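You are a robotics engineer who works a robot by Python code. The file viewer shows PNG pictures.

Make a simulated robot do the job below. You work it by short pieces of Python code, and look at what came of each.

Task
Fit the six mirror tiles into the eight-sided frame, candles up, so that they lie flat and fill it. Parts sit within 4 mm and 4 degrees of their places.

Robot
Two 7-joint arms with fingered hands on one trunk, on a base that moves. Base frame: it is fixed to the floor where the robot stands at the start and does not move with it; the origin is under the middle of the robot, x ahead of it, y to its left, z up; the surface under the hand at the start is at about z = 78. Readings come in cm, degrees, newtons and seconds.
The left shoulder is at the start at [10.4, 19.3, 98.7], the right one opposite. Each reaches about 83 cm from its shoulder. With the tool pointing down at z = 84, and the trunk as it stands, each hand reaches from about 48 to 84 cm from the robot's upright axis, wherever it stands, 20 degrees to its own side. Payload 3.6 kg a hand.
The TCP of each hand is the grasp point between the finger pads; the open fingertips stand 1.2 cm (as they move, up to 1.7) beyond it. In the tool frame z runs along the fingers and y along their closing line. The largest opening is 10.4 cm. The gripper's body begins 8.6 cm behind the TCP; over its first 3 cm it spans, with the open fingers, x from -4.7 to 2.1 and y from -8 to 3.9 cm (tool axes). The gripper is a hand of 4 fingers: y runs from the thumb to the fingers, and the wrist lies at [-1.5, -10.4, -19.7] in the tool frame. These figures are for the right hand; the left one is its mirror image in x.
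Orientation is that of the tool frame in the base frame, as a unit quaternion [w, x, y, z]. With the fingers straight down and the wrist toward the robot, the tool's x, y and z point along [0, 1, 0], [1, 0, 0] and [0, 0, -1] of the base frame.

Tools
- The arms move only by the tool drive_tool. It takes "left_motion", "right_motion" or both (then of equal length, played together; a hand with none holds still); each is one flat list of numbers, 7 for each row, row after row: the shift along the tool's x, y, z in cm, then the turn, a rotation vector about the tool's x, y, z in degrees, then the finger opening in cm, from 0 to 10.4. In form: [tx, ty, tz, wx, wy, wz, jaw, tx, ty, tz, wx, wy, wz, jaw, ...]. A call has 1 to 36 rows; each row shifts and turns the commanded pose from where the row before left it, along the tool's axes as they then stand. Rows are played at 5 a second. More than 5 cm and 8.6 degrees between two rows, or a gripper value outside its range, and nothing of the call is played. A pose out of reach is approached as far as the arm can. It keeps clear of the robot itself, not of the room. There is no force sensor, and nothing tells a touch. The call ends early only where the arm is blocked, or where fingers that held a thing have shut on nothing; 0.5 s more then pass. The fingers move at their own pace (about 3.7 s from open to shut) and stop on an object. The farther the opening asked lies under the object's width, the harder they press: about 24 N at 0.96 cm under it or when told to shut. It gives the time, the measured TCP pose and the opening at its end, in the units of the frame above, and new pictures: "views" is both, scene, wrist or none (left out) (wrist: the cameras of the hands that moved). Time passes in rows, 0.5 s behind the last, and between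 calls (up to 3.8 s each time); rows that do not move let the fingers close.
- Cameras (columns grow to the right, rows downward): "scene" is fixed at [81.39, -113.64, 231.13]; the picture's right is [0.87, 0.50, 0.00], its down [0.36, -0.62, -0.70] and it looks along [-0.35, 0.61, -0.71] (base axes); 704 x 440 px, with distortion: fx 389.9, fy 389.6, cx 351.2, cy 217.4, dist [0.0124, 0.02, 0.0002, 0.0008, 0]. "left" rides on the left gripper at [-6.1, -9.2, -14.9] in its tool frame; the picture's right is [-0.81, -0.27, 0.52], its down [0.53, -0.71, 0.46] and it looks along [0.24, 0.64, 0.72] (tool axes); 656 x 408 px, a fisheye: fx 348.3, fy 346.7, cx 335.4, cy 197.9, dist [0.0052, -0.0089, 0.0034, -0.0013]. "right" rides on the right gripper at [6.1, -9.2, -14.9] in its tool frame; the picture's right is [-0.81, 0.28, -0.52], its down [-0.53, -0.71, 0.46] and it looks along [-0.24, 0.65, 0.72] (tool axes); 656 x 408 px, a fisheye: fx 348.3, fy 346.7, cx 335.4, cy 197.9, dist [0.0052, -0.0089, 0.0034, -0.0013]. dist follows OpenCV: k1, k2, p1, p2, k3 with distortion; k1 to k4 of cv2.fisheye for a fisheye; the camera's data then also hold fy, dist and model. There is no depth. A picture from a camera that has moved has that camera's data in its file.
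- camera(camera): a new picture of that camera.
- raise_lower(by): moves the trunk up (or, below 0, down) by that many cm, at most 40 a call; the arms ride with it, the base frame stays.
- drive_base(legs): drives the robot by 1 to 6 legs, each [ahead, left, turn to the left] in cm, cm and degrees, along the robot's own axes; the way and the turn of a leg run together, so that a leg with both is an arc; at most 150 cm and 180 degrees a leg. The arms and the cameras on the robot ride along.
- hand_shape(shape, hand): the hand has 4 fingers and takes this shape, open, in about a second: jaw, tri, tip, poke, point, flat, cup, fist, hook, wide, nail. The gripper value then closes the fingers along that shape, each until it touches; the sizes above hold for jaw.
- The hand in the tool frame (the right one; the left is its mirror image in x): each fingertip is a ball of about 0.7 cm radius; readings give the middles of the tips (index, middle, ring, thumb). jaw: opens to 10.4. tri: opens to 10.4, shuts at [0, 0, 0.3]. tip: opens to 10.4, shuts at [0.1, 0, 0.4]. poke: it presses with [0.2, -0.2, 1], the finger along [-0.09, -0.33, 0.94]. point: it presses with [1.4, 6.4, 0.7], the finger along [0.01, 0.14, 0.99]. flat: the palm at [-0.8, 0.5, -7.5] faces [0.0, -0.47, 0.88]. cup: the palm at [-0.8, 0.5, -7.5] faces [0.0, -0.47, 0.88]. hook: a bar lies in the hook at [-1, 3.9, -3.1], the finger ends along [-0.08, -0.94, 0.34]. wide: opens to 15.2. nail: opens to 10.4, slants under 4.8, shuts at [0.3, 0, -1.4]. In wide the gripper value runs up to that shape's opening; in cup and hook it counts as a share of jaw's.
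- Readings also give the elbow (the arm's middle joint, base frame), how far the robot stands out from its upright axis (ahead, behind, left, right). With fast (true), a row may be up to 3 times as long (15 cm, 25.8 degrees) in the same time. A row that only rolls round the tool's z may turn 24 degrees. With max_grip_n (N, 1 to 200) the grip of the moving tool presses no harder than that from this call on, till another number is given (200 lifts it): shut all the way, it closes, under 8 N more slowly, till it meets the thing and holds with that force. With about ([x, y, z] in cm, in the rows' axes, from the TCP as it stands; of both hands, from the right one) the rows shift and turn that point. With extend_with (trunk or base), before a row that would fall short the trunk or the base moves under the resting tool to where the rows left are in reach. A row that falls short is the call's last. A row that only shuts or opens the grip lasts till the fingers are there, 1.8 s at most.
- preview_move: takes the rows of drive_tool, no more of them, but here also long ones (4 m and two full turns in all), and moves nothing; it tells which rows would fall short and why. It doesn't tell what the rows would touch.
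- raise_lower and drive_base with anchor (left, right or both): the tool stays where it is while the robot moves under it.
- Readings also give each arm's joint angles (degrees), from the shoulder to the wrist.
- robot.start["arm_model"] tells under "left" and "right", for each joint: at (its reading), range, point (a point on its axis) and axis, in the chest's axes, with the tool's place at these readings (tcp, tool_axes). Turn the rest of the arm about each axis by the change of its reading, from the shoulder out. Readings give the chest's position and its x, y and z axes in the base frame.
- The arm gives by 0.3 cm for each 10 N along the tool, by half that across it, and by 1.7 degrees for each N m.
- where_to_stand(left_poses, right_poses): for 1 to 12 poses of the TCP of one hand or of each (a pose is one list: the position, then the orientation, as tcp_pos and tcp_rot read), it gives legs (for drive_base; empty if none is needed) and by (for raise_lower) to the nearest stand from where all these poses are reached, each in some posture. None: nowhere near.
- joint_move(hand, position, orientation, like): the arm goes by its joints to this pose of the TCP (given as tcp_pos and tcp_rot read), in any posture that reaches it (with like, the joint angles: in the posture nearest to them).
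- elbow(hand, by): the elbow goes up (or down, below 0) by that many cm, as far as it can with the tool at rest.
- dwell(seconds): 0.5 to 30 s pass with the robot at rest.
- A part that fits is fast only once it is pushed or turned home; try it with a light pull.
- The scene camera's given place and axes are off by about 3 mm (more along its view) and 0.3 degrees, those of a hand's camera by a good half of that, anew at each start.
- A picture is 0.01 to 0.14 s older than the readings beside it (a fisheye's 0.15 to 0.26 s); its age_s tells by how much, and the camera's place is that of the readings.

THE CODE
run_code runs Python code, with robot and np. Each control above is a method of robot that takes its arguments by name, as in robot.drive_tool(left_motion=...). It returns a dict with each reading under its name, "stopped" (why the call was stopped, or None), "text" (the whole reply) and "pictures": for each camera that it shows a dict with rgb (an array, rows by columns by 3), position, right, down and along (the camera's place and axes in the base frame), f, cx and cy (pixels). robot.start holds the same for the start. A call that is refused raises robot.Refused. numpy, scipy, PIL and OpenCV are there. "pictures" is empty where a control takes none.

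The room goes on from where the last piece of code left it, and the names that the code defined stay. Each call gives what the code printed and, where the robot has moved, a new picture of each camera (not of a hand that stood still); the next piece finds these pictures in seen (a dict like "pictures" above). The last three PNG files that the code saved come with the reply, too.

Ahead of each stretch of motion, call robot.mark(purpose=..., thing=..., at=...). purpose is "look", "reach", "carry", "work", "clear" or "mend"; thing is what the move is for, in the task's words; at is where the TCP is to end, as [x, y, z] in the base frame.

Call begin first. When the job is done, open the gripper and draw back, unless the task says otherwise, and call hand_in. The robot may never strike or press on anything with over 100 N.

Request:
begin()

```text
The code runs in /workdir/runs/start0.
clock: 0.0
left_tcp_pos: [44.56, 7.48, 110.59]
left_tcp_rot: [0.0, 0.707, 0.707, 0.0]
left_width: 10.4
left_shape: jaw
left_fingertips: [[-0.66, 5.9, 0.32], [1.15, 5.82, 0.4], [2.68, 6.02, -0.03], [0.01, -5.92, 0.11]]
left_joint angles: [160.1, 31.2, -62.2, 105.9, 92.3, -115.2, 74.0]
left_elbow: [33.67, 33.31, 114.52]
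right_tcp_pos: [49.45, -32.72, 103.63]
right_tcp_rot: [0.0, 0.707, 0.707, 0.0]
right_width: 10.36
right_shape: jaw
right_fingertips: [[0.71, 5.86, 0.27], [-1.11, 5.87, 0.41], [-2.89, 5.9, 0.04], [-0.05, -5.85, 0.11]]
right_joint angles: [35.0, 119.0, 30.5, 106.5, 107.8, -71.4, 30.7]
right_elbow: [14.02, -45.96, 114.77]
trunk travel left (down, up): [-21.5, 32.2]
robot x, y, heading: [0.13, -0.2, 0.1]
stands out: [57.1, 29.5, 40.4, 53.5]
chest position: [8.88, 0.0, 99.93]
chest axes: [[0.7811, 0.0, -0.6244], [0.0, 1.0, 0.0], [0.6244, 0.0, 0.7811]]
at 0 s; pictures: scene, right, left
```

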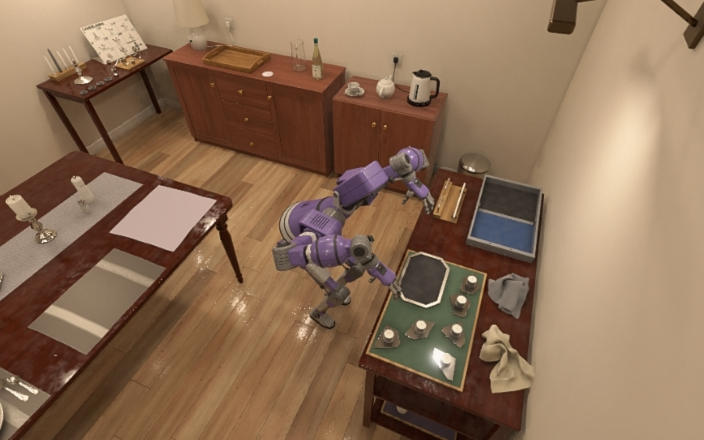

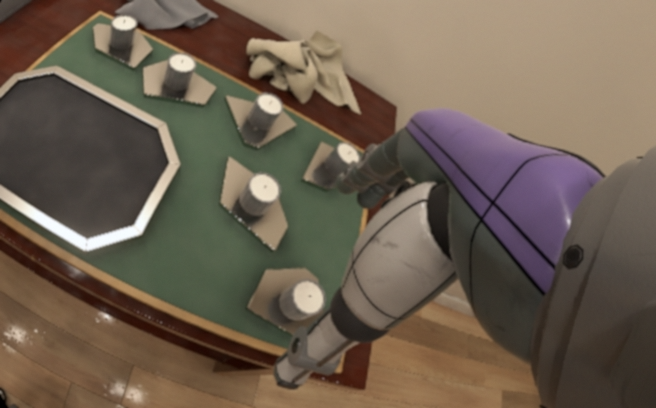

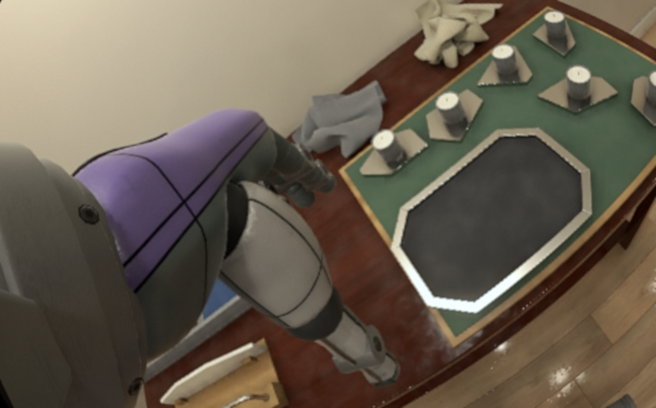

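```python
import cv2, json, os
from PIL import Image
s=robot.start
print(s.keys())
for k,v in s.items():
    if k not in('pictures','text'): print(k,v)
for n,p in s['pictures'].items():
    print(n,{k:(v if k!='rgb' else v.shape) for k,v in p.items()})
def big(rgb,name,box=None,sc=3):
    im=rgb if box is None else rgb[box[1]:box[3],box[0]:box[2]]
    im=cv2.resize(im,None,fx=sc,fy=sc,interpolation=cv2.INTER_CUBIC)
    Image.fromarray(im).save(name)
P0=s['pictures']
big(P0['scene']['rgb'],'s.png',(350,230,530,410),6)
big(P0['right']['rgb'],'r.png',(0,0,420,400),3)
big(P0['left']['rgb'],'l.png',(320,0,656,360),3)
print(os.getcwd())
```

```text
dict_keys(['stopped', 'text', 'clock', 'left_tcp_pos', 'left_tcp_rot', 'left_width', 'left_shape', 'left_fingertips', 'left_joint angles', 'left_elbow', 'right_tcp_pos', 'right_tcp_rot', 'right_width', 'right_shape', 'right_fingertips', 'right_joint angles', 'right_elbow', 'trunk travel left (down, up)', 'robot x, y, heading', 'stands out', 'chest position', 'chest axes', 'pictures', 'arm_model'])
stopped None
clock 0.0
left_tcp_pos [44.56, 7.48, 110.59]
left_tcp_rot [0.0, 0.707, 0.707, 0.0]
left_width 10.4
left_shape jaw
left_fingertips [[-0.66, 5.9, 0.32], [1.15, 5.82, 0.4], [2.68, 6.02, -0.03], [0.01, -5.92, 0.11]]
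left_joint angles [160.1, 31.2, -62.2, 105.9, 92.3, -115.2, 74.0]
left_elbow [33.67, 33.31, 114.52]
right_tcp_pos [49.45, -32.72, 103.63]
right_tcp_rot [0.0, 0.707, 0.707, 0.0]
right_width 10.36
right_shape jaw
right_fingertips [[0.71, 5.86, 0.27], [-1.11, 5.87, 0.41], [-2.89, 5.9, 0.04], [-0.05, -5.85, 0.11]]
right_joint angles [35.0, 119.0, 30.5, 106.5, 107.8, -71.4, 30.7]
right_elbow [14.02, -45.96, 114.77]
trunk travel left (down, up) [-21.5, 32.2]
robot x, y, heading [0.13, -0.2, 0.1]
stands out [57.1, 29.5, 40.4, 53.5]
chest position [8.88, 0.0, 99.93]
chest axes [[0.7811, 0.0, -0.6244], [0.0, 1.0, 0.0], [0.6244, 0.0, 0.7811]]
arm_model {'left': {'at': [160.09, 31.21, -62.17, 105.85, 92.3, -115.17, 74.03], 'range': [[-66.0, 170.0], [-23.0, 147.0], [-147.0, 147.0], [2.0, 144.0], [-164.0, 164.0], [-115.0, 115.0], [-172.0, 172.0]], 'point': [[2.0, 12.46, 0.0], [2.0, 19.26, 0.0], [4.73, 24.11, 7.53], [10.26, 33.22, 26.81], [7.61, 26.06, 32.74], [0.73, 9.04, 39.55], [6.05, 9.03, 38.18]], 'axis': [[0.0, -1.0, 0.0], [-0.9402, 0.0, 0.3405], [-0.2912, -0.5181, -0.8042], [0.9139, -0.3992, -0.0737], [0.3517, 0.8692, -0.3476], [-0.2395, -0.2755, -0.931], [-0.9686, 0.002, 0.2485]], 'slides': [False, False, False, False, False, False, False], 'tcp': [21.19, 7.49, 30.65], 'tool_axes': [[0.0019, 1.0, -0.0008], [0.7814, -0.0009, 0.624], [0.624, -0.0018, -0.7814]]}, 'right': {'at': [35.03, 119.04, 30.5, 106.47, 107.82, -71.36, 30.7], 'range': [[-66.0, 170.0], [-23.0, 147.0], [-147.0, 147.0], [2.0, 144.0], [-164.0, 164.0], [-115.0, 115.0], [-172.0, 172.0]], 'point': [[2.0, -12.46, 0.0], [2.0, -19.26, 0.0], [-0.61, -27.44, 3.72], [-5.38, -45.82, 14.9], [-1.07, -43.6, 23.27], [8.94, -34.12, 37.17], [14.27, -34.12, 35.81]], 'axis': [[0.0, -1.0, 0.0], [-0.8188, 0.0, -0.574], [-0.2786, -0.8743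, 0.3975], [-0.848, 0.4182, 0.3254], [0.5113, 0.4842, 0.71], [0.1269, -0.8597, 0.4948], [0.9688, 0.0004, -0.2477]], 'slides': [False, False, False, False, False, False, False], 'tcp': [29.42, -32.61, 28.29], 'tool_axes': [[-0.0004, 1.0, -0.0002], [0.7809, 0.0005, 0.6246], [0.6246, 0.0001, -0.7809]]}}
scene {'position': array([  81.39, -113.64,  231.13]), 'right': array([0.8671, 0.4981, 0.    ]), 'down': array([ 0.356 , -0.6196, -0.6996]), 'along': array([-0.3485,  0.6066, -0.7146]), 'f': 389.9, 'cx': 351.2, 'cy': 217.4, 'fy': 389.6, 'dist': array([0.0124, 0.02  , 0.0002, 0.0008, 0.    ]), 'model': 'radial', 'age_s': 0.115, 'rgb': (440, 704, 3)}
right {'position': array([ 40.32, -26.41, 118.48]), 'right': array([ 0.2766, -0.8103,  0.5167]), 'down': array([-0.7126, -0.5337, -0.4555]), 'along': array([ 0.6448, -0.2422, -0.725 ]), 'f': 348.3, 'cx': 335.4, 'cy': 197.9, 'fy': 346.7, 'dist': array([ 0.0052, -0.0089,  0.0034, -0.0013]), 'model': 'fisheye', 'age_s': 0.232, 'rgb': (408, 656, 3)}
left {'position': array([ 35.3 ,   1.41, 125.62]), 'right': array([-0.2755, -0.8117, -0.5151]), 'down': array([-0.7131,  0.5318, -0.4567]), 'along': array([ 0.6446,  0.2415, -0.7254]), 'f': 348.3, 'cx': 335.4, 'cy': 197.9, 'fy': 346.7, 'dist': array([ 0.0052, -0.0089,  0.0034, -0.0013]), 'model': 'fisheye', 'age_s': 0.191, 'rgb': (408, 656, 3)}
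/workdir/runs/start0
at 0 s; pictures: s.png, r.png, l.png
```

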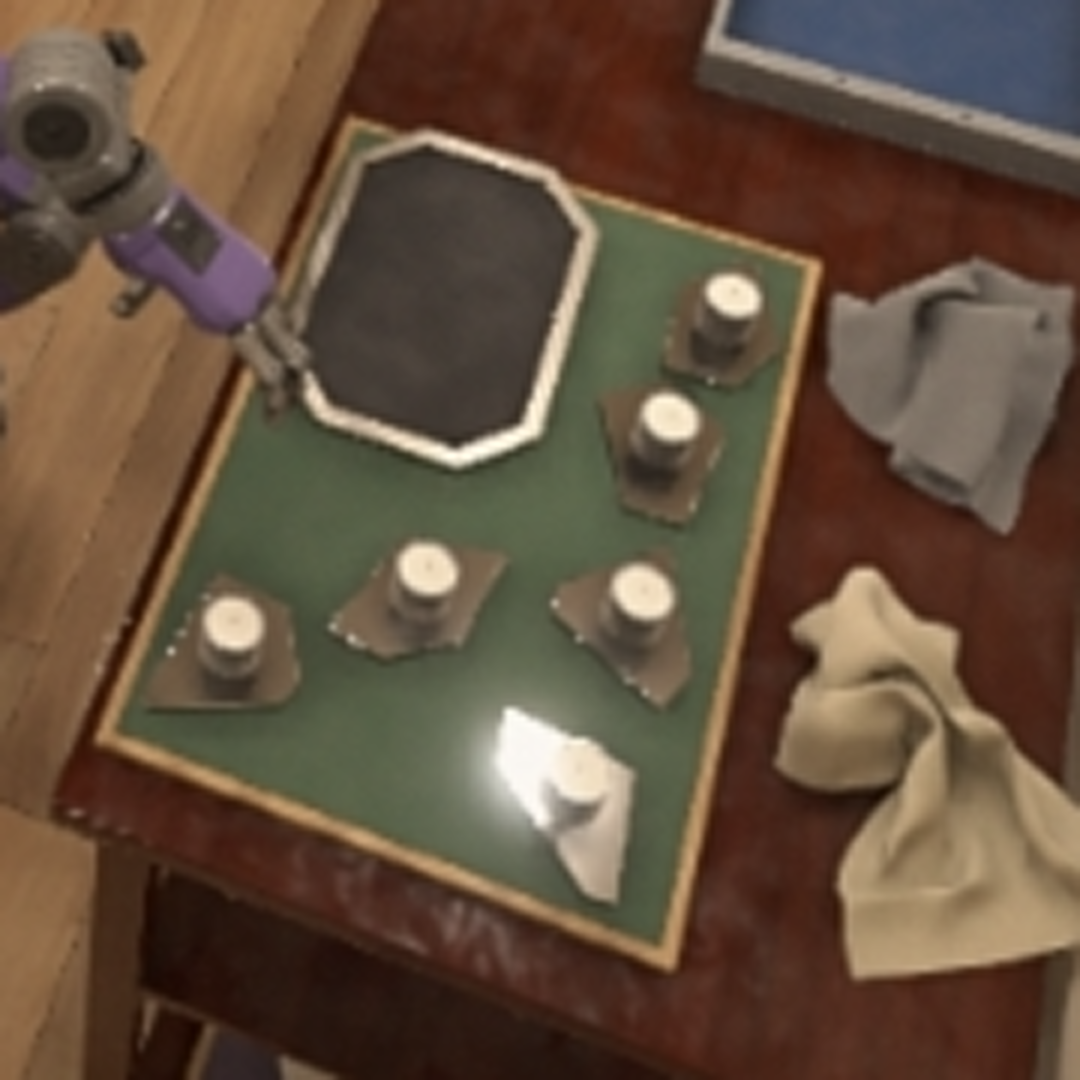

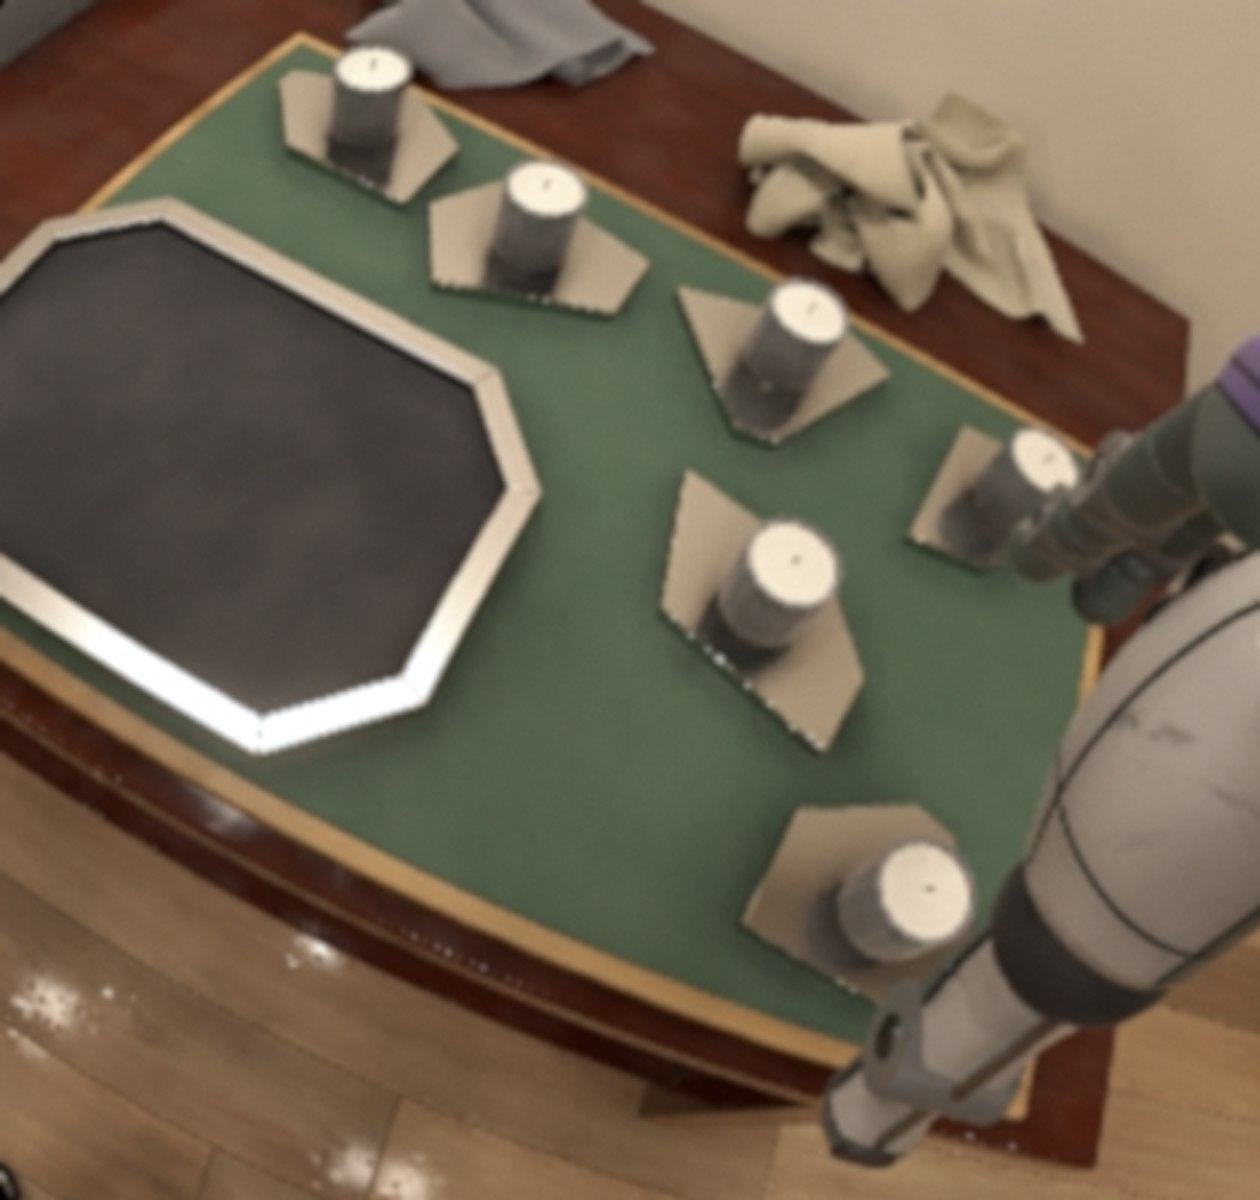

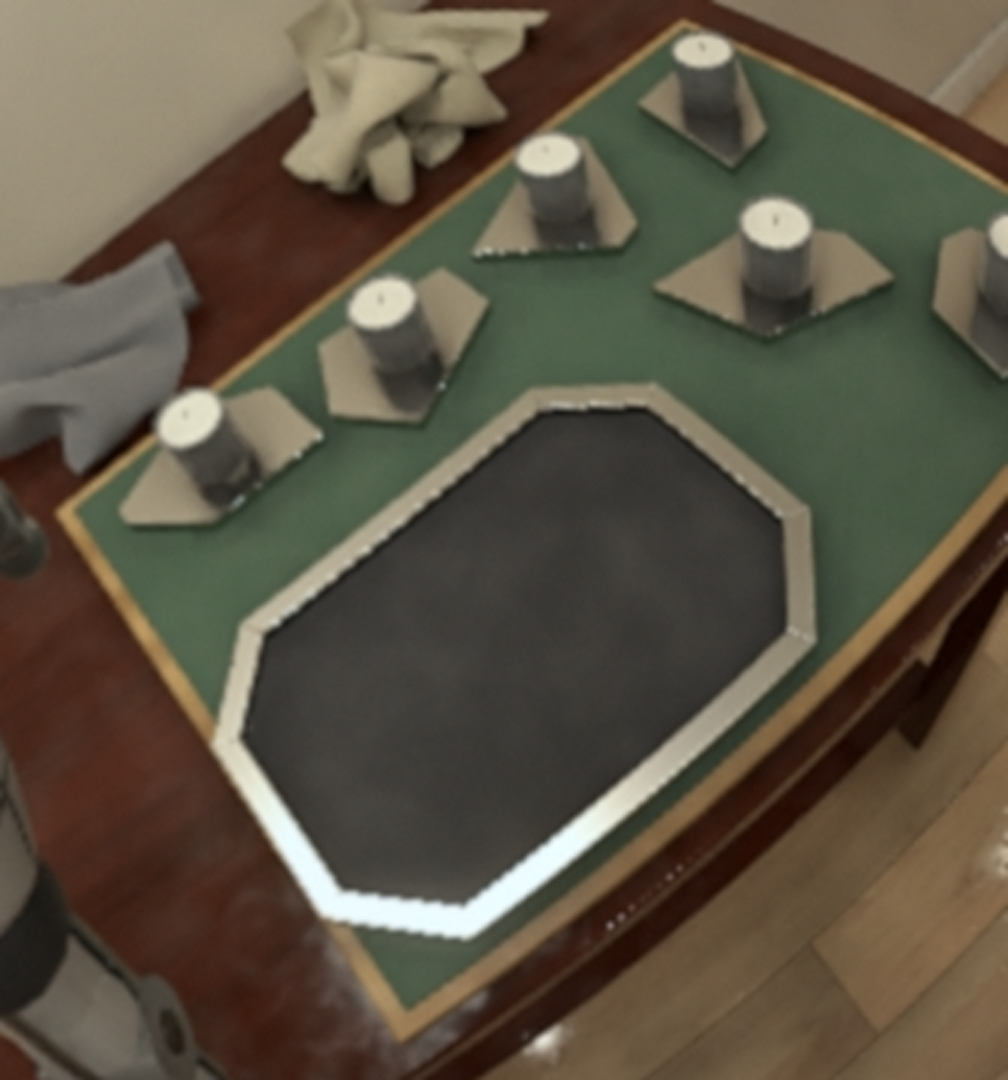

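```python
from scipy.spatial.transform import Rotation as Rot
from scipy.optimize import least_squares
np.set_printoptions(precision=2,suppress=True,linewidth=160)
def camR(c):
    R=np.array([c['right'],c['down'],c['along']],float)
    u,_,vt=np.linalg.svd(R); return u@vt
def proj(c,P):
    P=np.asarray(P,float); sh=P.shape[:-1]; P=P.reshape(-1,3)
    q=(P-np.asarray(c['position']))@camR(c).T
    d=c['dist']
    if c['model']=='fisheye':
        r=np.hypot(q[:,0],q[:,1])+1e-12; th=np.arctan2(r,q[:,2])
        td=th*(1+d[0]*th**2+d[1]*th**4+d[2]*th**6+d[3]*th**8)
        x=td*q[:,0]/r;y=td*q[:,1]/r
    else:
        a=q[:,0]/q[:,2];b=q[:,1]/q[:,2];r2=a*a+b*b
        k=1+d[0]*r2+d[1]*r2**2+d[4]*r2**3
        x=a*k+2*d[2]*a*b+d[3]*(r2+2*a*a); y=b*k+d[2]*(r2+2*b*b)+2*d[3]*a*b
    return np.stack([c['f']*x+c['cx'],c['fy']*y+c['cy']],-1).reshape(sh+(2,))
def ray(c,uv):
    uv=np.asarray(uv,float).reshape(-1,2)
    x=(uv[:,0]-c['cx'])/c['f'];y=(uv[:,1]-c['cy'])/c['fy'];d=c['dist']
    if c['model']=='fisheye':
        td=np.hypot(x,y)+1e-12;th=td.copy()
        for i in range(20): th=td/(1+d[0]*th**2+d[1]*th**4+d[2]*th**6+d[3]*th**8)
        q=np.stack([np.sin(th)*x/td,np.sin(th)*y/td,np.cos(th)],-1)
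    else:
        p=cv2.undistortPoints(np.stack([x,y],-1)[:,None],np.eye(3),np.asarray(d))[:,0]
        q=np.c_[p,np.ones(len(p))];q/=np.linalg.norm(q,axis=1)[:,None]
    return q@camR(c)
def onz(c,uv,z):
    r=ray(c,uv);o=np.asarray(c['position']);return o+r*((z-o[2])/r[:,2])[:,None]
def tri(obs):
    A=np.zeros((3,3));b=np.zeros(3)
    for c,uv in obs:
        r=ray(c,uv)[0];M=np.eye(3)-np.outer(r,r);A+=M;b+=M@c['position']
    p=np.linalg.solve(A,b)
    p=least_squares(lambda p:np.concatenate([proj(c,p)-uv for c,uv in obs]),p).x
    return p,[proj(c,p)-uv for c,uv in obs]
S,Rr,L=P0['scene'],P0['right'],P0['left']
fs=lambda x,y:np.array([350+(x+.5)/6-.5,230+(y+.5)/6-.5])
fr=lambda x,y:np.array([(x+.5)/3-.5,(y+.5)/3-.5])
fl=lambda x,y:np.array([320+(x+.5)/3-.5,(y+.5)/3-.5])
for nm,o in dict(
 A=[(S,fs(733,294)),(Rr,fr(373,69)),(L,fl(190,418))],
 B=[(S,fs(669,416)),(Rr,fr(546,189)),(L,fl(383,304))],
 C=[(S,fs(642,589)),(Rr,fr(808,312)),(L,fl(548,155))],
 D=[(S,fs(579,766)),(Rr,fr(1045,462)),(L,fl(703,51))],
 E=[(S,fs(428,568)),(Rr,fr(792,563)),(L,fl(776,223))],
 F=[(S,fs(233,623)),(Rr,fr(925,891))],
 matFL=[(S,fs(822,262)),(Rr,fr(300,32)),(L,fl(57,513))],
 matFR=[(S,fs(676,970)),(L,fl(685,18))],
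 matNL=[(S,fs(350,117)),(L,fl(403,1042))],
 fo1=[(S,fs(458,468)),(Rr,fr(541,492)),(L,fl(655,383))],
 fo2=[(S,fs(541,437)),(Rr,fr(497,369)),(L,fl(530,388))],
 fo3=[(S,fs(598,229)),(Rr,fr(171,198)),(L,fl(241,624))],
 fo4=[(Rr,fr(260,754)),(L,fl(815,640))],
 tE=[(S,fs(506,555)),(Rr,fr(688,469)),(L,fl(654,288))],
 tC=[(S,fs(663,548)),(Rr,fr(677,287)),(L,fl(473,254))],
 ).items():
    p,e=tri(o);print(nm,p,np.array(e).ravel())
```

```text
A [76.86  3.54 84.54] [-0.58  1.19  0.2  -0.92  0.31  0.67]
B [76.13 -9.   84.51] [-0.56  0.85  0.11 -0.66  0.24  0.44]
C [ 78.92 -23.05  84.56] [-0.64  0.47  0.45 -0.81  0.32  0.85]
D [ 79.59 -37.05  84.55] [-0.53  0.38  0.29 -0.73  0.35  0.64]
E [ 65.6  -28.75  84.64] [-0.58  0.03  0.47 -0.62  0.28  0.78]
F [ 55.92 -38.98  84.5 ] [-0.07  0.01 -0.   -0.02]
matFL [81.82 14.25 79.3 ] [-0.58  1.17 -0.02 -0.53 -0.04  0.26]
matFR [ 89.29 -43.98  79.57] [-0.75  0.25 -0.47 -0.09]
matNL [43.23  8.92 80.34] [-0.87  0.18 -0.2  -0.12]
fo1 [ 64.14 -18.19  81.16] [-0.28  0.24  0.28 -0.59  0.41  0.58]
fo2 [ 68.35 -12.83  81.05] [-0.64  0.5   0.38 -0.8   0.4   0.75]
fo3 [65.77  6.96 81.01] [-0.26  1.58 -0.12 -0.88  0.42  0.5 ]
fo4 [ 48.3  -15.55  81.18] [ 0.22 -0.38  0.38  0.39]
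tE [ 69.72 -22.71  80.7 ] [-0.24  0.11  0.06 -0.13  0.01  0.11]
tC [ 79.3  -16.42  80.67] [ 0.17 -0.06  0.32 -0.46  0.41  0.58]
at 0 s; pictures: none, as the robot has not moved
```

```python
def rect(c,z,x0,x1,y0,y1,ppc=20):
    # picture: up = +x, left = +y
    xs=x1-(np.arange(int((x1-x0)*ppc))+.5)/ppc; ys=y1-(np.arange(int((y1-y0)*ppc))+.5)/ppc
    X,Y=np.meshgrid(xs,ys,indexing='ij')
    uv=proj(c,np.stack([X,Y,np.full_like(X,z)],-1)).astype(np.float32)
    return cv2.remap(c['rgb'],uv[...,0],uv[...,1],cv2.INTER_CUBIC)
for n,c in P0.items():
    Image.fromarray(rect(c,80.6,40,92,-50,15)).save(n+'_top.png')
```

```text
at 0 s; pictures: scene_top.png, right_top.png, left_top.png
```

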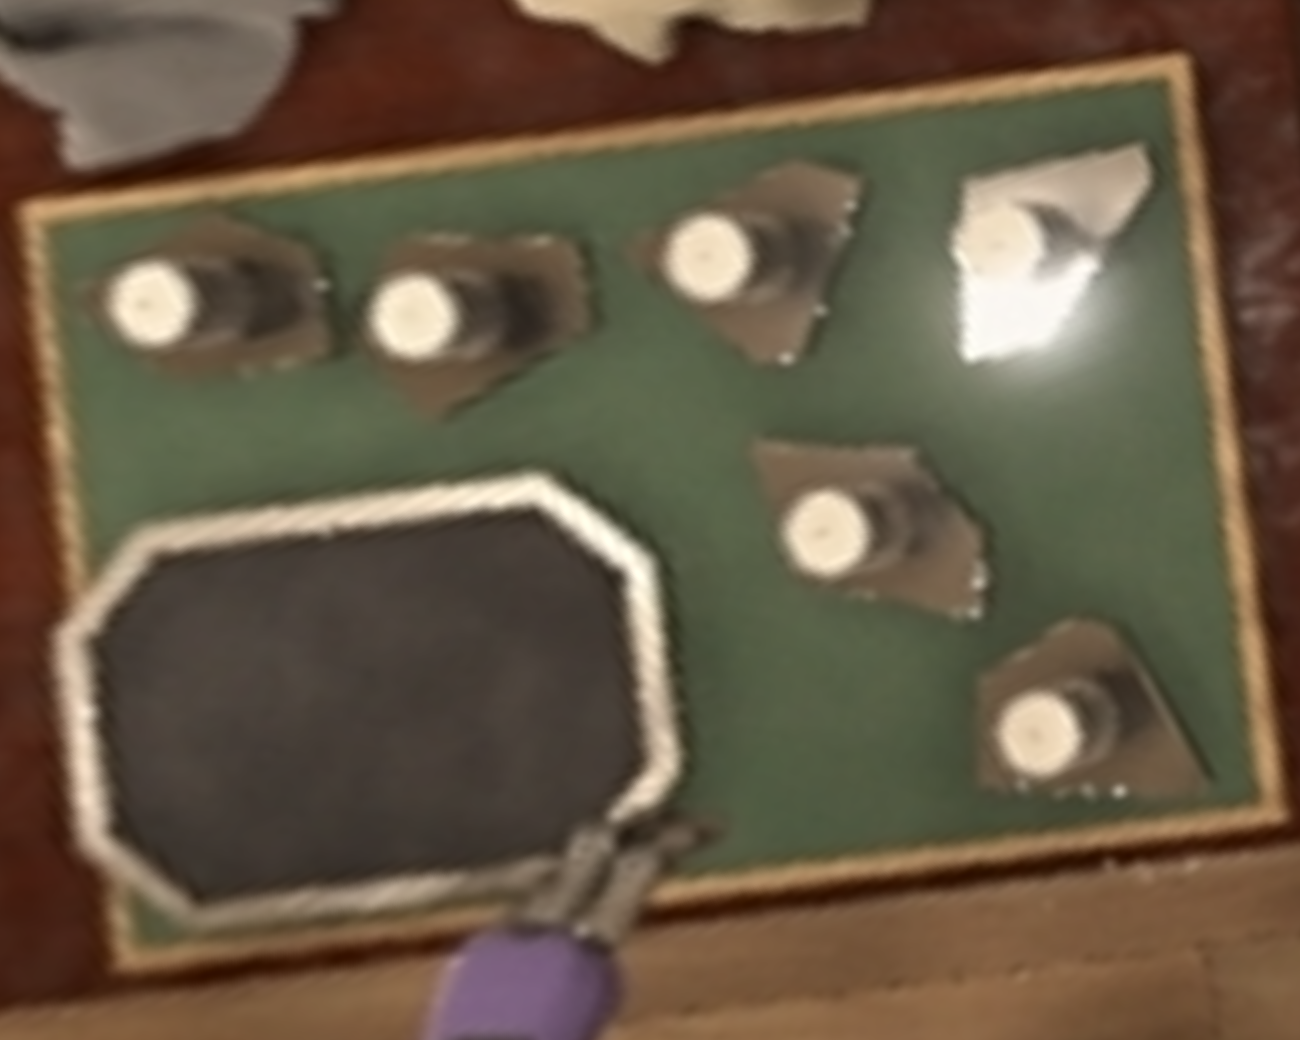

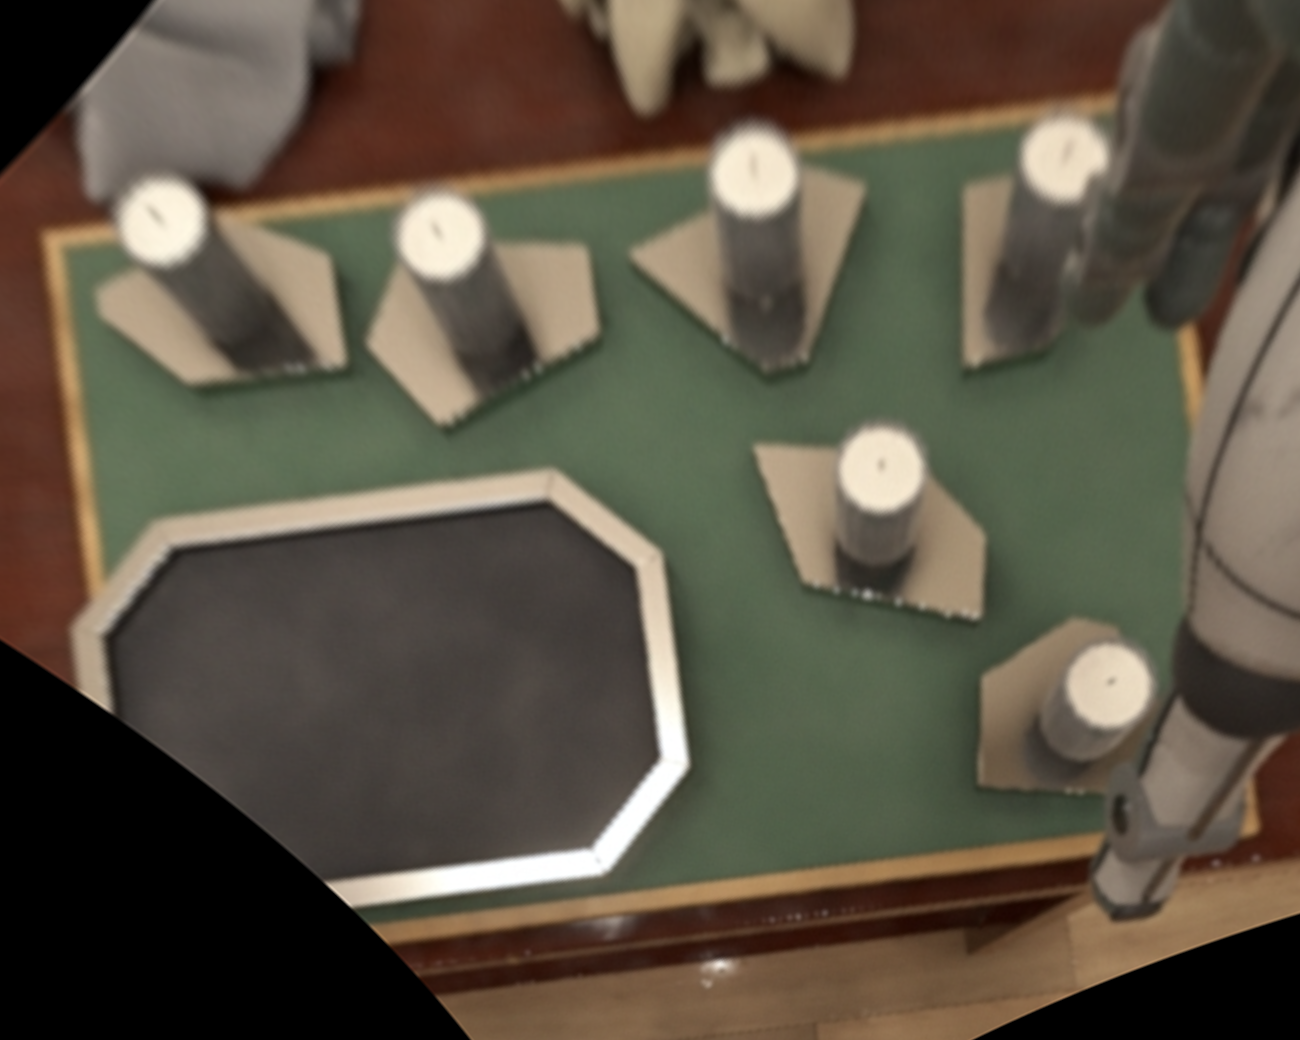

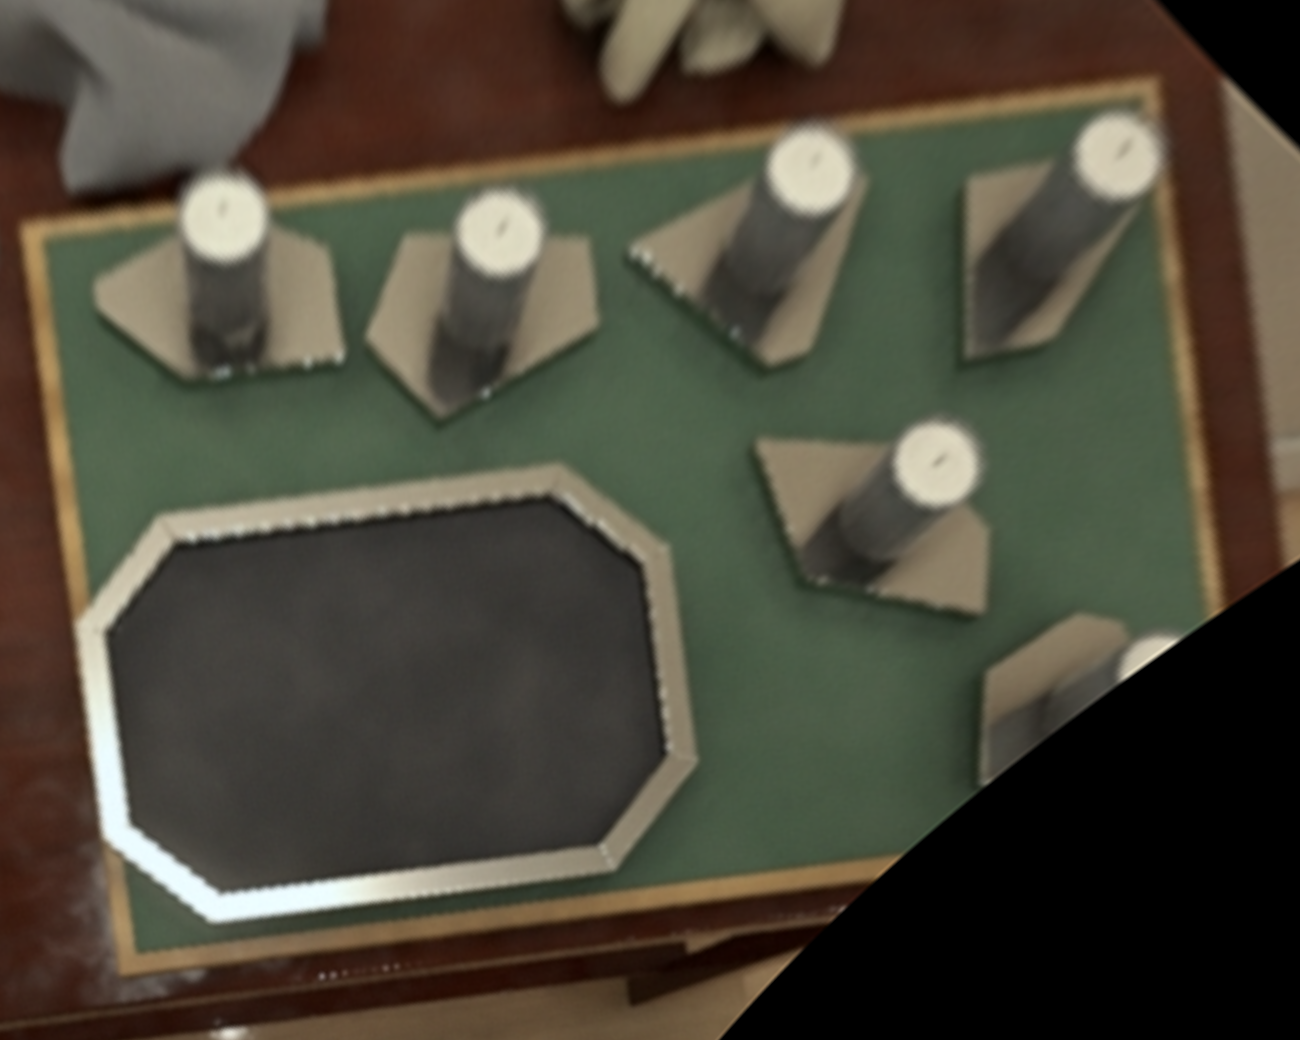

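```python
def snap(name,n=6):
    ims=[];c=None
    for i in range(n):
        r=robot.camera(camera=name);c=r['pictures'][name];ims.append(c['rgb'].astype(float))
    c=dict(c);c['rgbf']=np.mean(ims,0).astype(np.float32);c['rgb']=np.clip(c['rgbf']+.5,0,255).astype(np.uint8)
    c['sd']=np.std(ims,0).mean()
    return c
V0={n:snap(n) for n in('scene','left','right')}
for n,c in V0.items(): print(n,c['sd'],c['position'],c['along'])
r=robot.camera(camera='scene');print(r['text'])
cen=dict(A=(76.86,3.54),B=(76.13,-9),C=(78.92,-23.05),D=(79.59,-37.05),E=(65.6,-28.75),F=(55.92,-38.98))
def sheet(keys,views,name,z=80.6,h=8,ppc=30):
    rows=[]
    for k in keys:
        x,y=cen[k]
        rows.append(np.hstack([rect(c,z,x-h,x+h+1e-6,y-h,y+h+1e-6,ppc) for c in views]))
    Image.fromarray(np.vstack(rows)).save(name)
vs=[V0['scene'],V0['left'],V0['right']]
sheet('AB',vs,'t1.png');sheet('CD',vs,'t2.png');sheet('EF',vs,'t3.png')
```

```text
scene 0.6636130120354232 [  81.39 -113.64  231.13] [-0.35  0.61 -0.71]
left 4.775593682169673 [ 35.3    1.41 125.62] [ 0.64  0.24 -0.73]
right 5.4060392625768765 [ 40.32 -26.41 118.48] [ 0.64 -0.24 -0.72]
taken
at 0 s; pictures: t1.png, t2.png, t3.png
```

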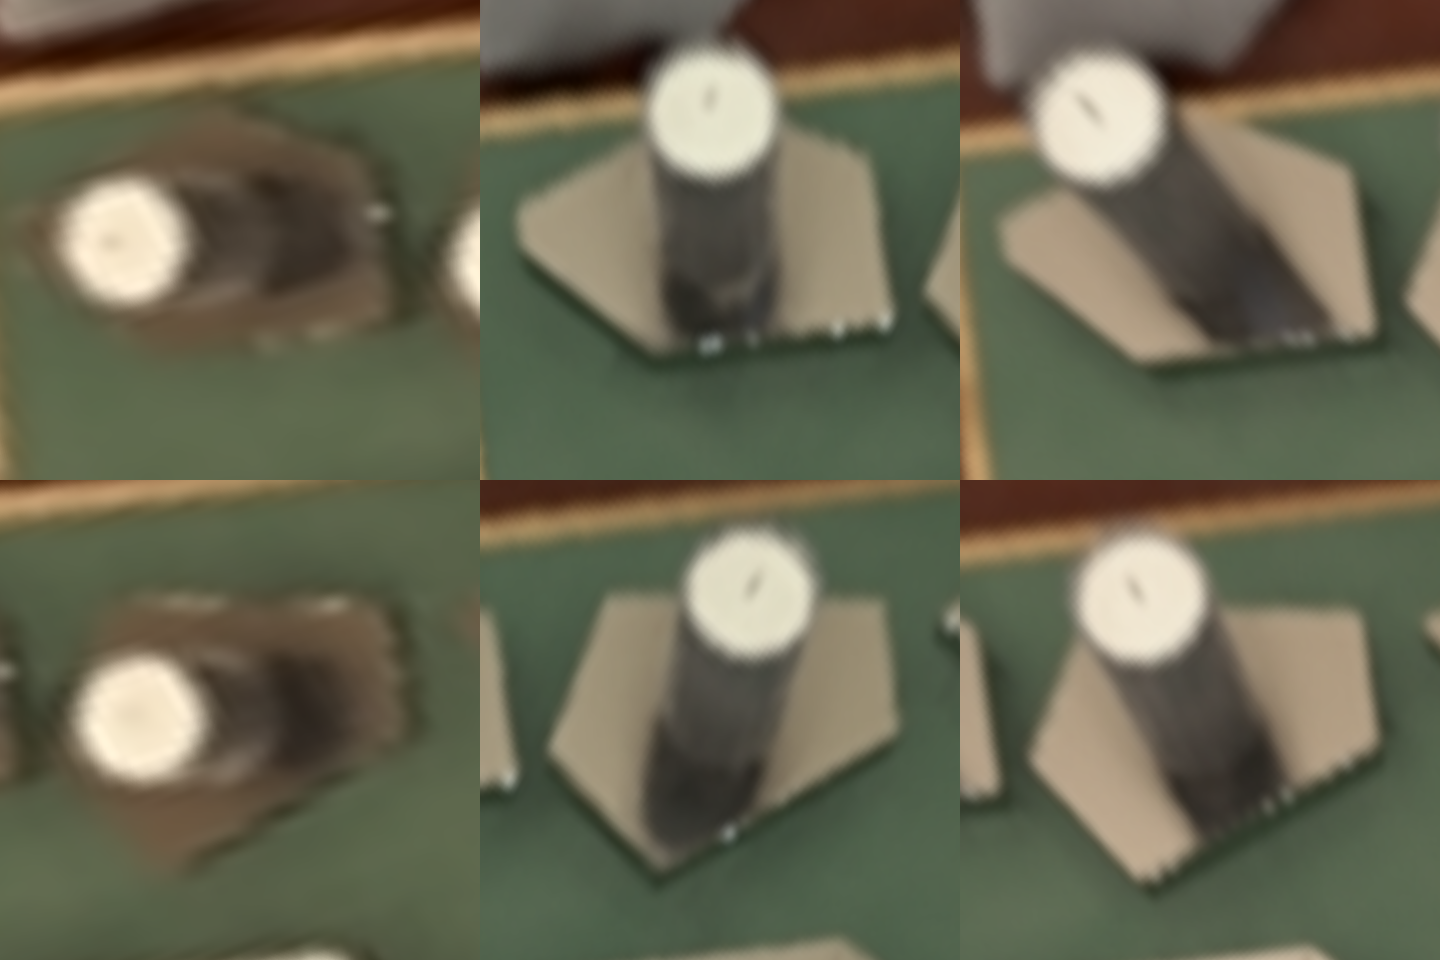

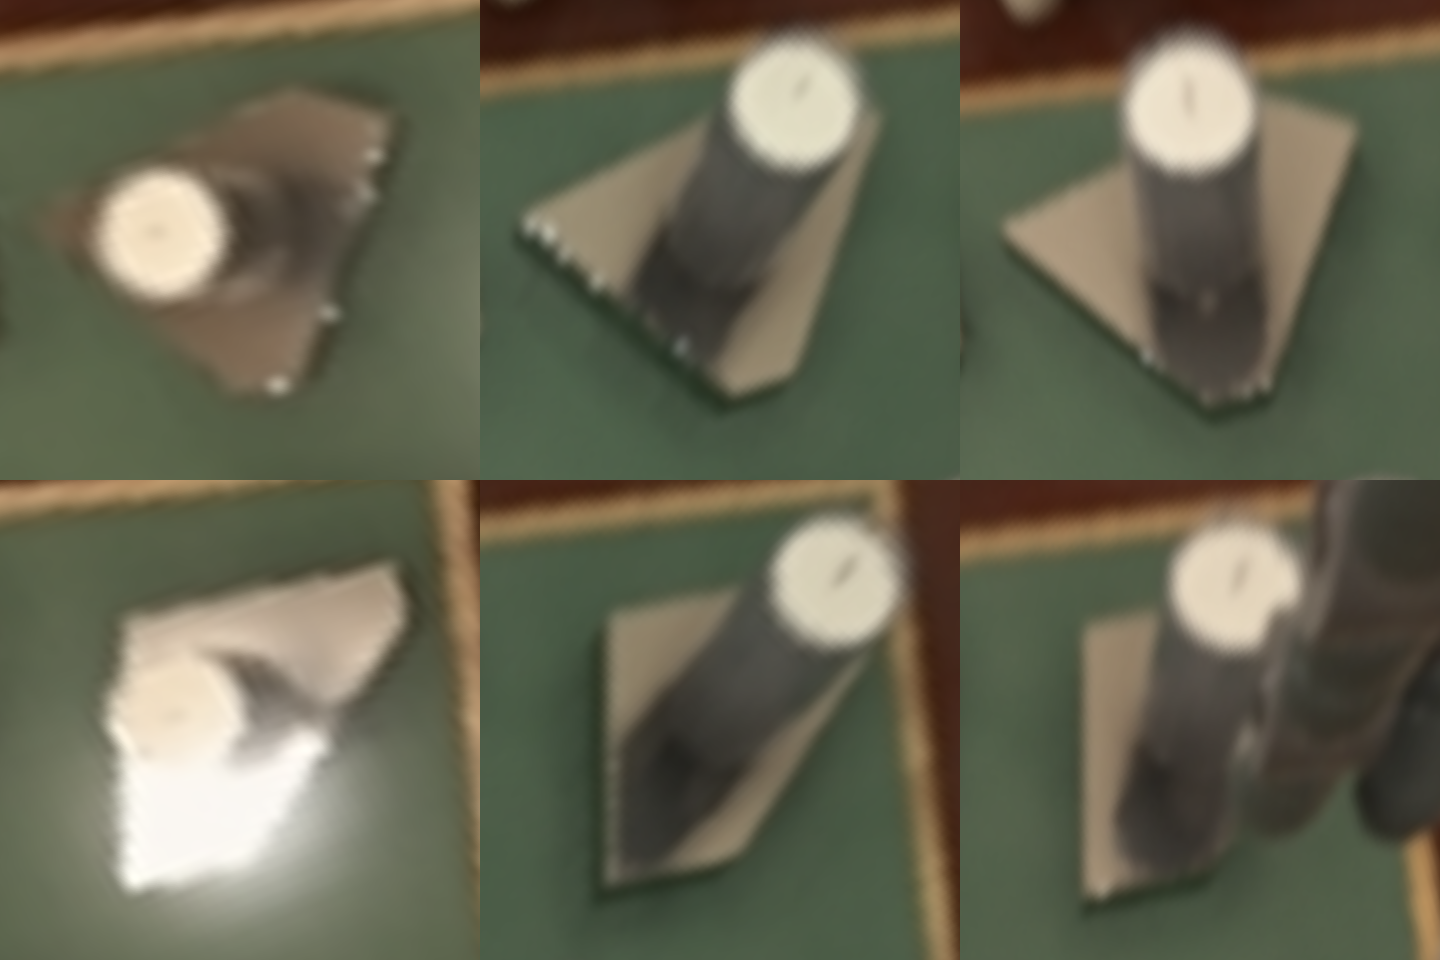

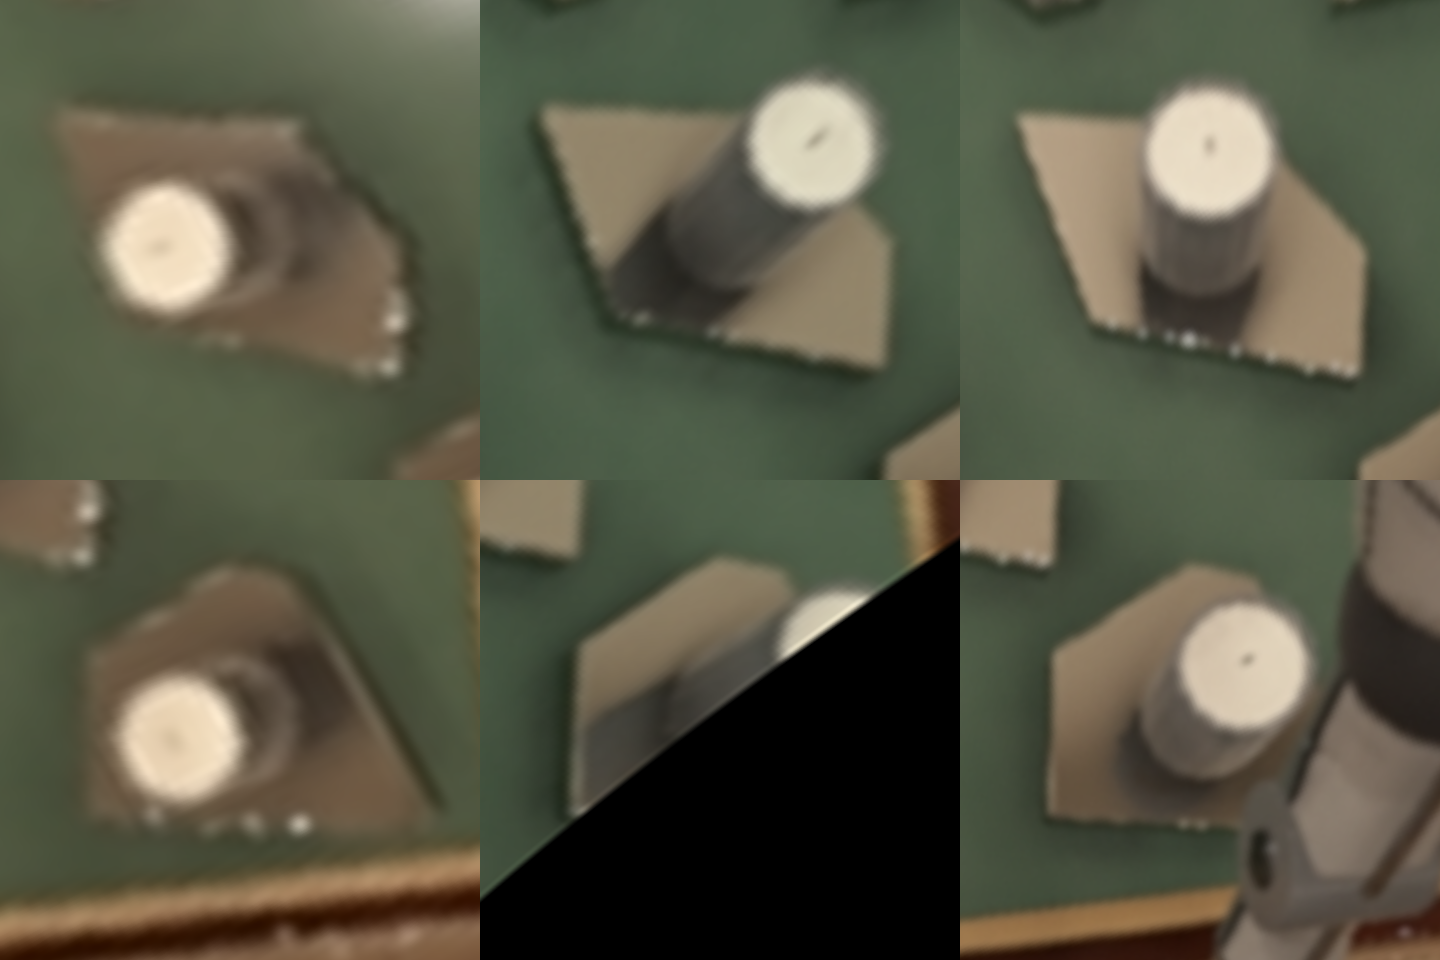

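```python
def sp(k,pts):
    x,y=cen[k];return np.array([[x+8-r/30,y+8-c/30] for c,r in pts])
T0=dict(
A=sp('A',[(38,210),(218,100),(390,162),(415,332),(176,357),(40,246)]),
B=sp('B',[(128,118),(403,126),(419,258),(183,397),(70,274)]),
C=sp('C',[(42,225),(290,88),(398,120),(311,380),(250,398)]),
D=sp('D',[(127,140),(397,84),(409,135),(262,378),(126,407)]),
E=sp('E',[(60,111),(300,122),(408,245),(400,370),(133,318)]),
F=sp('F',[(96,168),(236,81),(302,94),(440,345),(90,335)]))
FR0=np.array([[92-r/20,15-c/20] for c,r in [(175,545),(551,497),(640,566),(664,754),(596,847),(218,894),(130,822),(106,635)]])
def area(p): return .5*np.sum(p[:,0]*np.roll(p[:,1],-1)-p[:,1]*np.roll(p[:,0],-1))
def desc(p):
    e=np.roll(p,-1,0)-p;l=np.linalg.norm(e,axis=1);a=np.degrees(np.arctan2(e[:,1],e[:,0]))
    return l,(np.roll(a,1)-a)%360
def centroid(p):
    q=np.roll(p,-1,0);w=p[:,0]*q[:,1]-p[:,1]*q[:,0];return ((p+q)*w[:,None]).sum(0)/(3*w.sum())
for k,p in T0.items(): print(k,area(p),*desc(p),centroid(p)-cen[k])
print(sum(area(p) for p in T0.values()),area(FR0),desc(FR0))
def R2(a): a=np.radians(a);return np.array([[np.cos(a),-np.sin(a)],[np.sin(a),np.cos(a)]])
def inter(p,q): return cv2.intersectConvexConvex(p.astype(np.float32),q.astype(np.float32))[0]
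fc=FR0.mean(0);Fq=FR0-fc
g=4
def mask(p):
    m=np.zeros((32*g,24*g),np.uint8);cv2.fillConvexPoly(m,np.round((p+[12,16])*g*16).astype(np.int32),1,shift=4);return m
GX,GY=np.meshgrid(np.arange(-12,12,.33),np.arange(-16,16,.33));G=np.c_[GX.ravel(),GY.ravel()]
def sd(p,G):
    e=np.roll(p,-1,0)-p;n=np.c_[-e[:,1],e[:,0]];n/=np.linalg.norm(n,axis=1)[:,None]
    return ((G[:,None]-p[None])*n[None]).sum(-1).max(1)
G=G[sd(Fq,G)<0];print(len(G))
cand={}
for k,p in T0.items():
    p=p-cen[k];C=[]
    for i in range(len(p)):
        e=p[(i+1)%len(p)]-p[i];l=np.linalg.norm(e)
        for j in range(8):
            f=Fq[(j+1)%8]-Fq[j];lf=np.linalg.norm(f);u=f/lf
            if l>lf+.5: continue
            a=np.degrees(np.arctan2(f[1],f[0])-np.arctan2(e[1],e[0]));q=p@R2(a).T
            for t in np.linspace(0,lf-l,max(2,int((lf-l)/.3)+1)):
                o=Fq[j]+u*t-q[i]+.1*np.array([u[1],-u[0]])
                if sd(Fq,q+o).max()<.45: C.append((a,o,sd(q+o,G)<0))
    cand[k]=C;print(k,len(C))
M={k:np.array([c[2] for c in cand[k]],np.float32) for k in cand}
beam=[((),np.zeros(len(G),np.float32),0)]
order='FEDCAB'
for k in order:
    occ=np.array([b[1] for b in beam]);ov=occ@M[k].T+np.array([b[2] for b in beam])[:,None]
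    idx=np.argsort(ov.ravel())[:60000];idx=idx[ov.ravel()[idx]<80]
    beam=[(beam[i][0]+(j,),np.maximum(beam[i][1],M[k][j]),ov[i,j]) for i,j in zip(*np.unravel_index(idx,ov.shape))]
    print(k,len(beam),beam[-1][2] if beam else None)
    if not beam:break
for b in beam[:10]: print(b[0],b[2])
```

```text
A -74.65388888888887 [7.03 6.09 5.73 8.01 5.85 1.2 ] [61.75 51.25 61.81 92.39 45.19 47.6 ] [0.09 0.03]
B -74.67944444444441 [9.17 4.43 9.13 5.57 5.55] [71.27 81.42 66.41 77.92 62.97] [ 0.19 -0.05]
C -66.91888888888889 [9.44 3.75 9.14 2.12 9.02] [111.33  45.42  92.    55.06  56.19] [ 0.19 -0.11]
D -65.84222222222206 [9.19 1.75 9.47 4.64 8.9 ] [ 78.07  88.48  44.41  46.79 102.25] [ 0.22 -0.09]
E -69.09833333333358 [8.01 5.46 4.18 9.07 7.32] [112.05  46.09  44.95  97.36  59.55] [ 0.23 -0.13]
F -71.10555555555538 [ 5.49  2.24  9.55 11.67  5.57] [ 56.08  43.    50.06 120.44  90.42] [ 0.2 -0.1]
-422.2983333333332 -441.80375000000026 (array([18.95,  5.63,  9.48,  5.76, 19.05,  5.69,  9.43,  5.67]), array([45.25, 45.06, 44.94, 43.45, 46.74, 46.38, 43.4 , 44.79]))
4058
A 764
B 542
C 542
D 521
E 516
F 556
F 556 0.0
E 60000 0.0
D 60000 0.0
C 60000 0.0
A 12650 79.0
B 0 None
at 0 s; pictures: none, as the robot has not moved
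```

```python
big(V0['right']['rgb'],'a.png',(60,90,200,260),7)
big(V0['right']['rgb'],'b.png',(210,145,340,345),6)
big(V0['left']['rgb'],'c.png',(380,115,610,350),5)
```

```text
at 0 s; pictures: a.png, b.png, c.png
```

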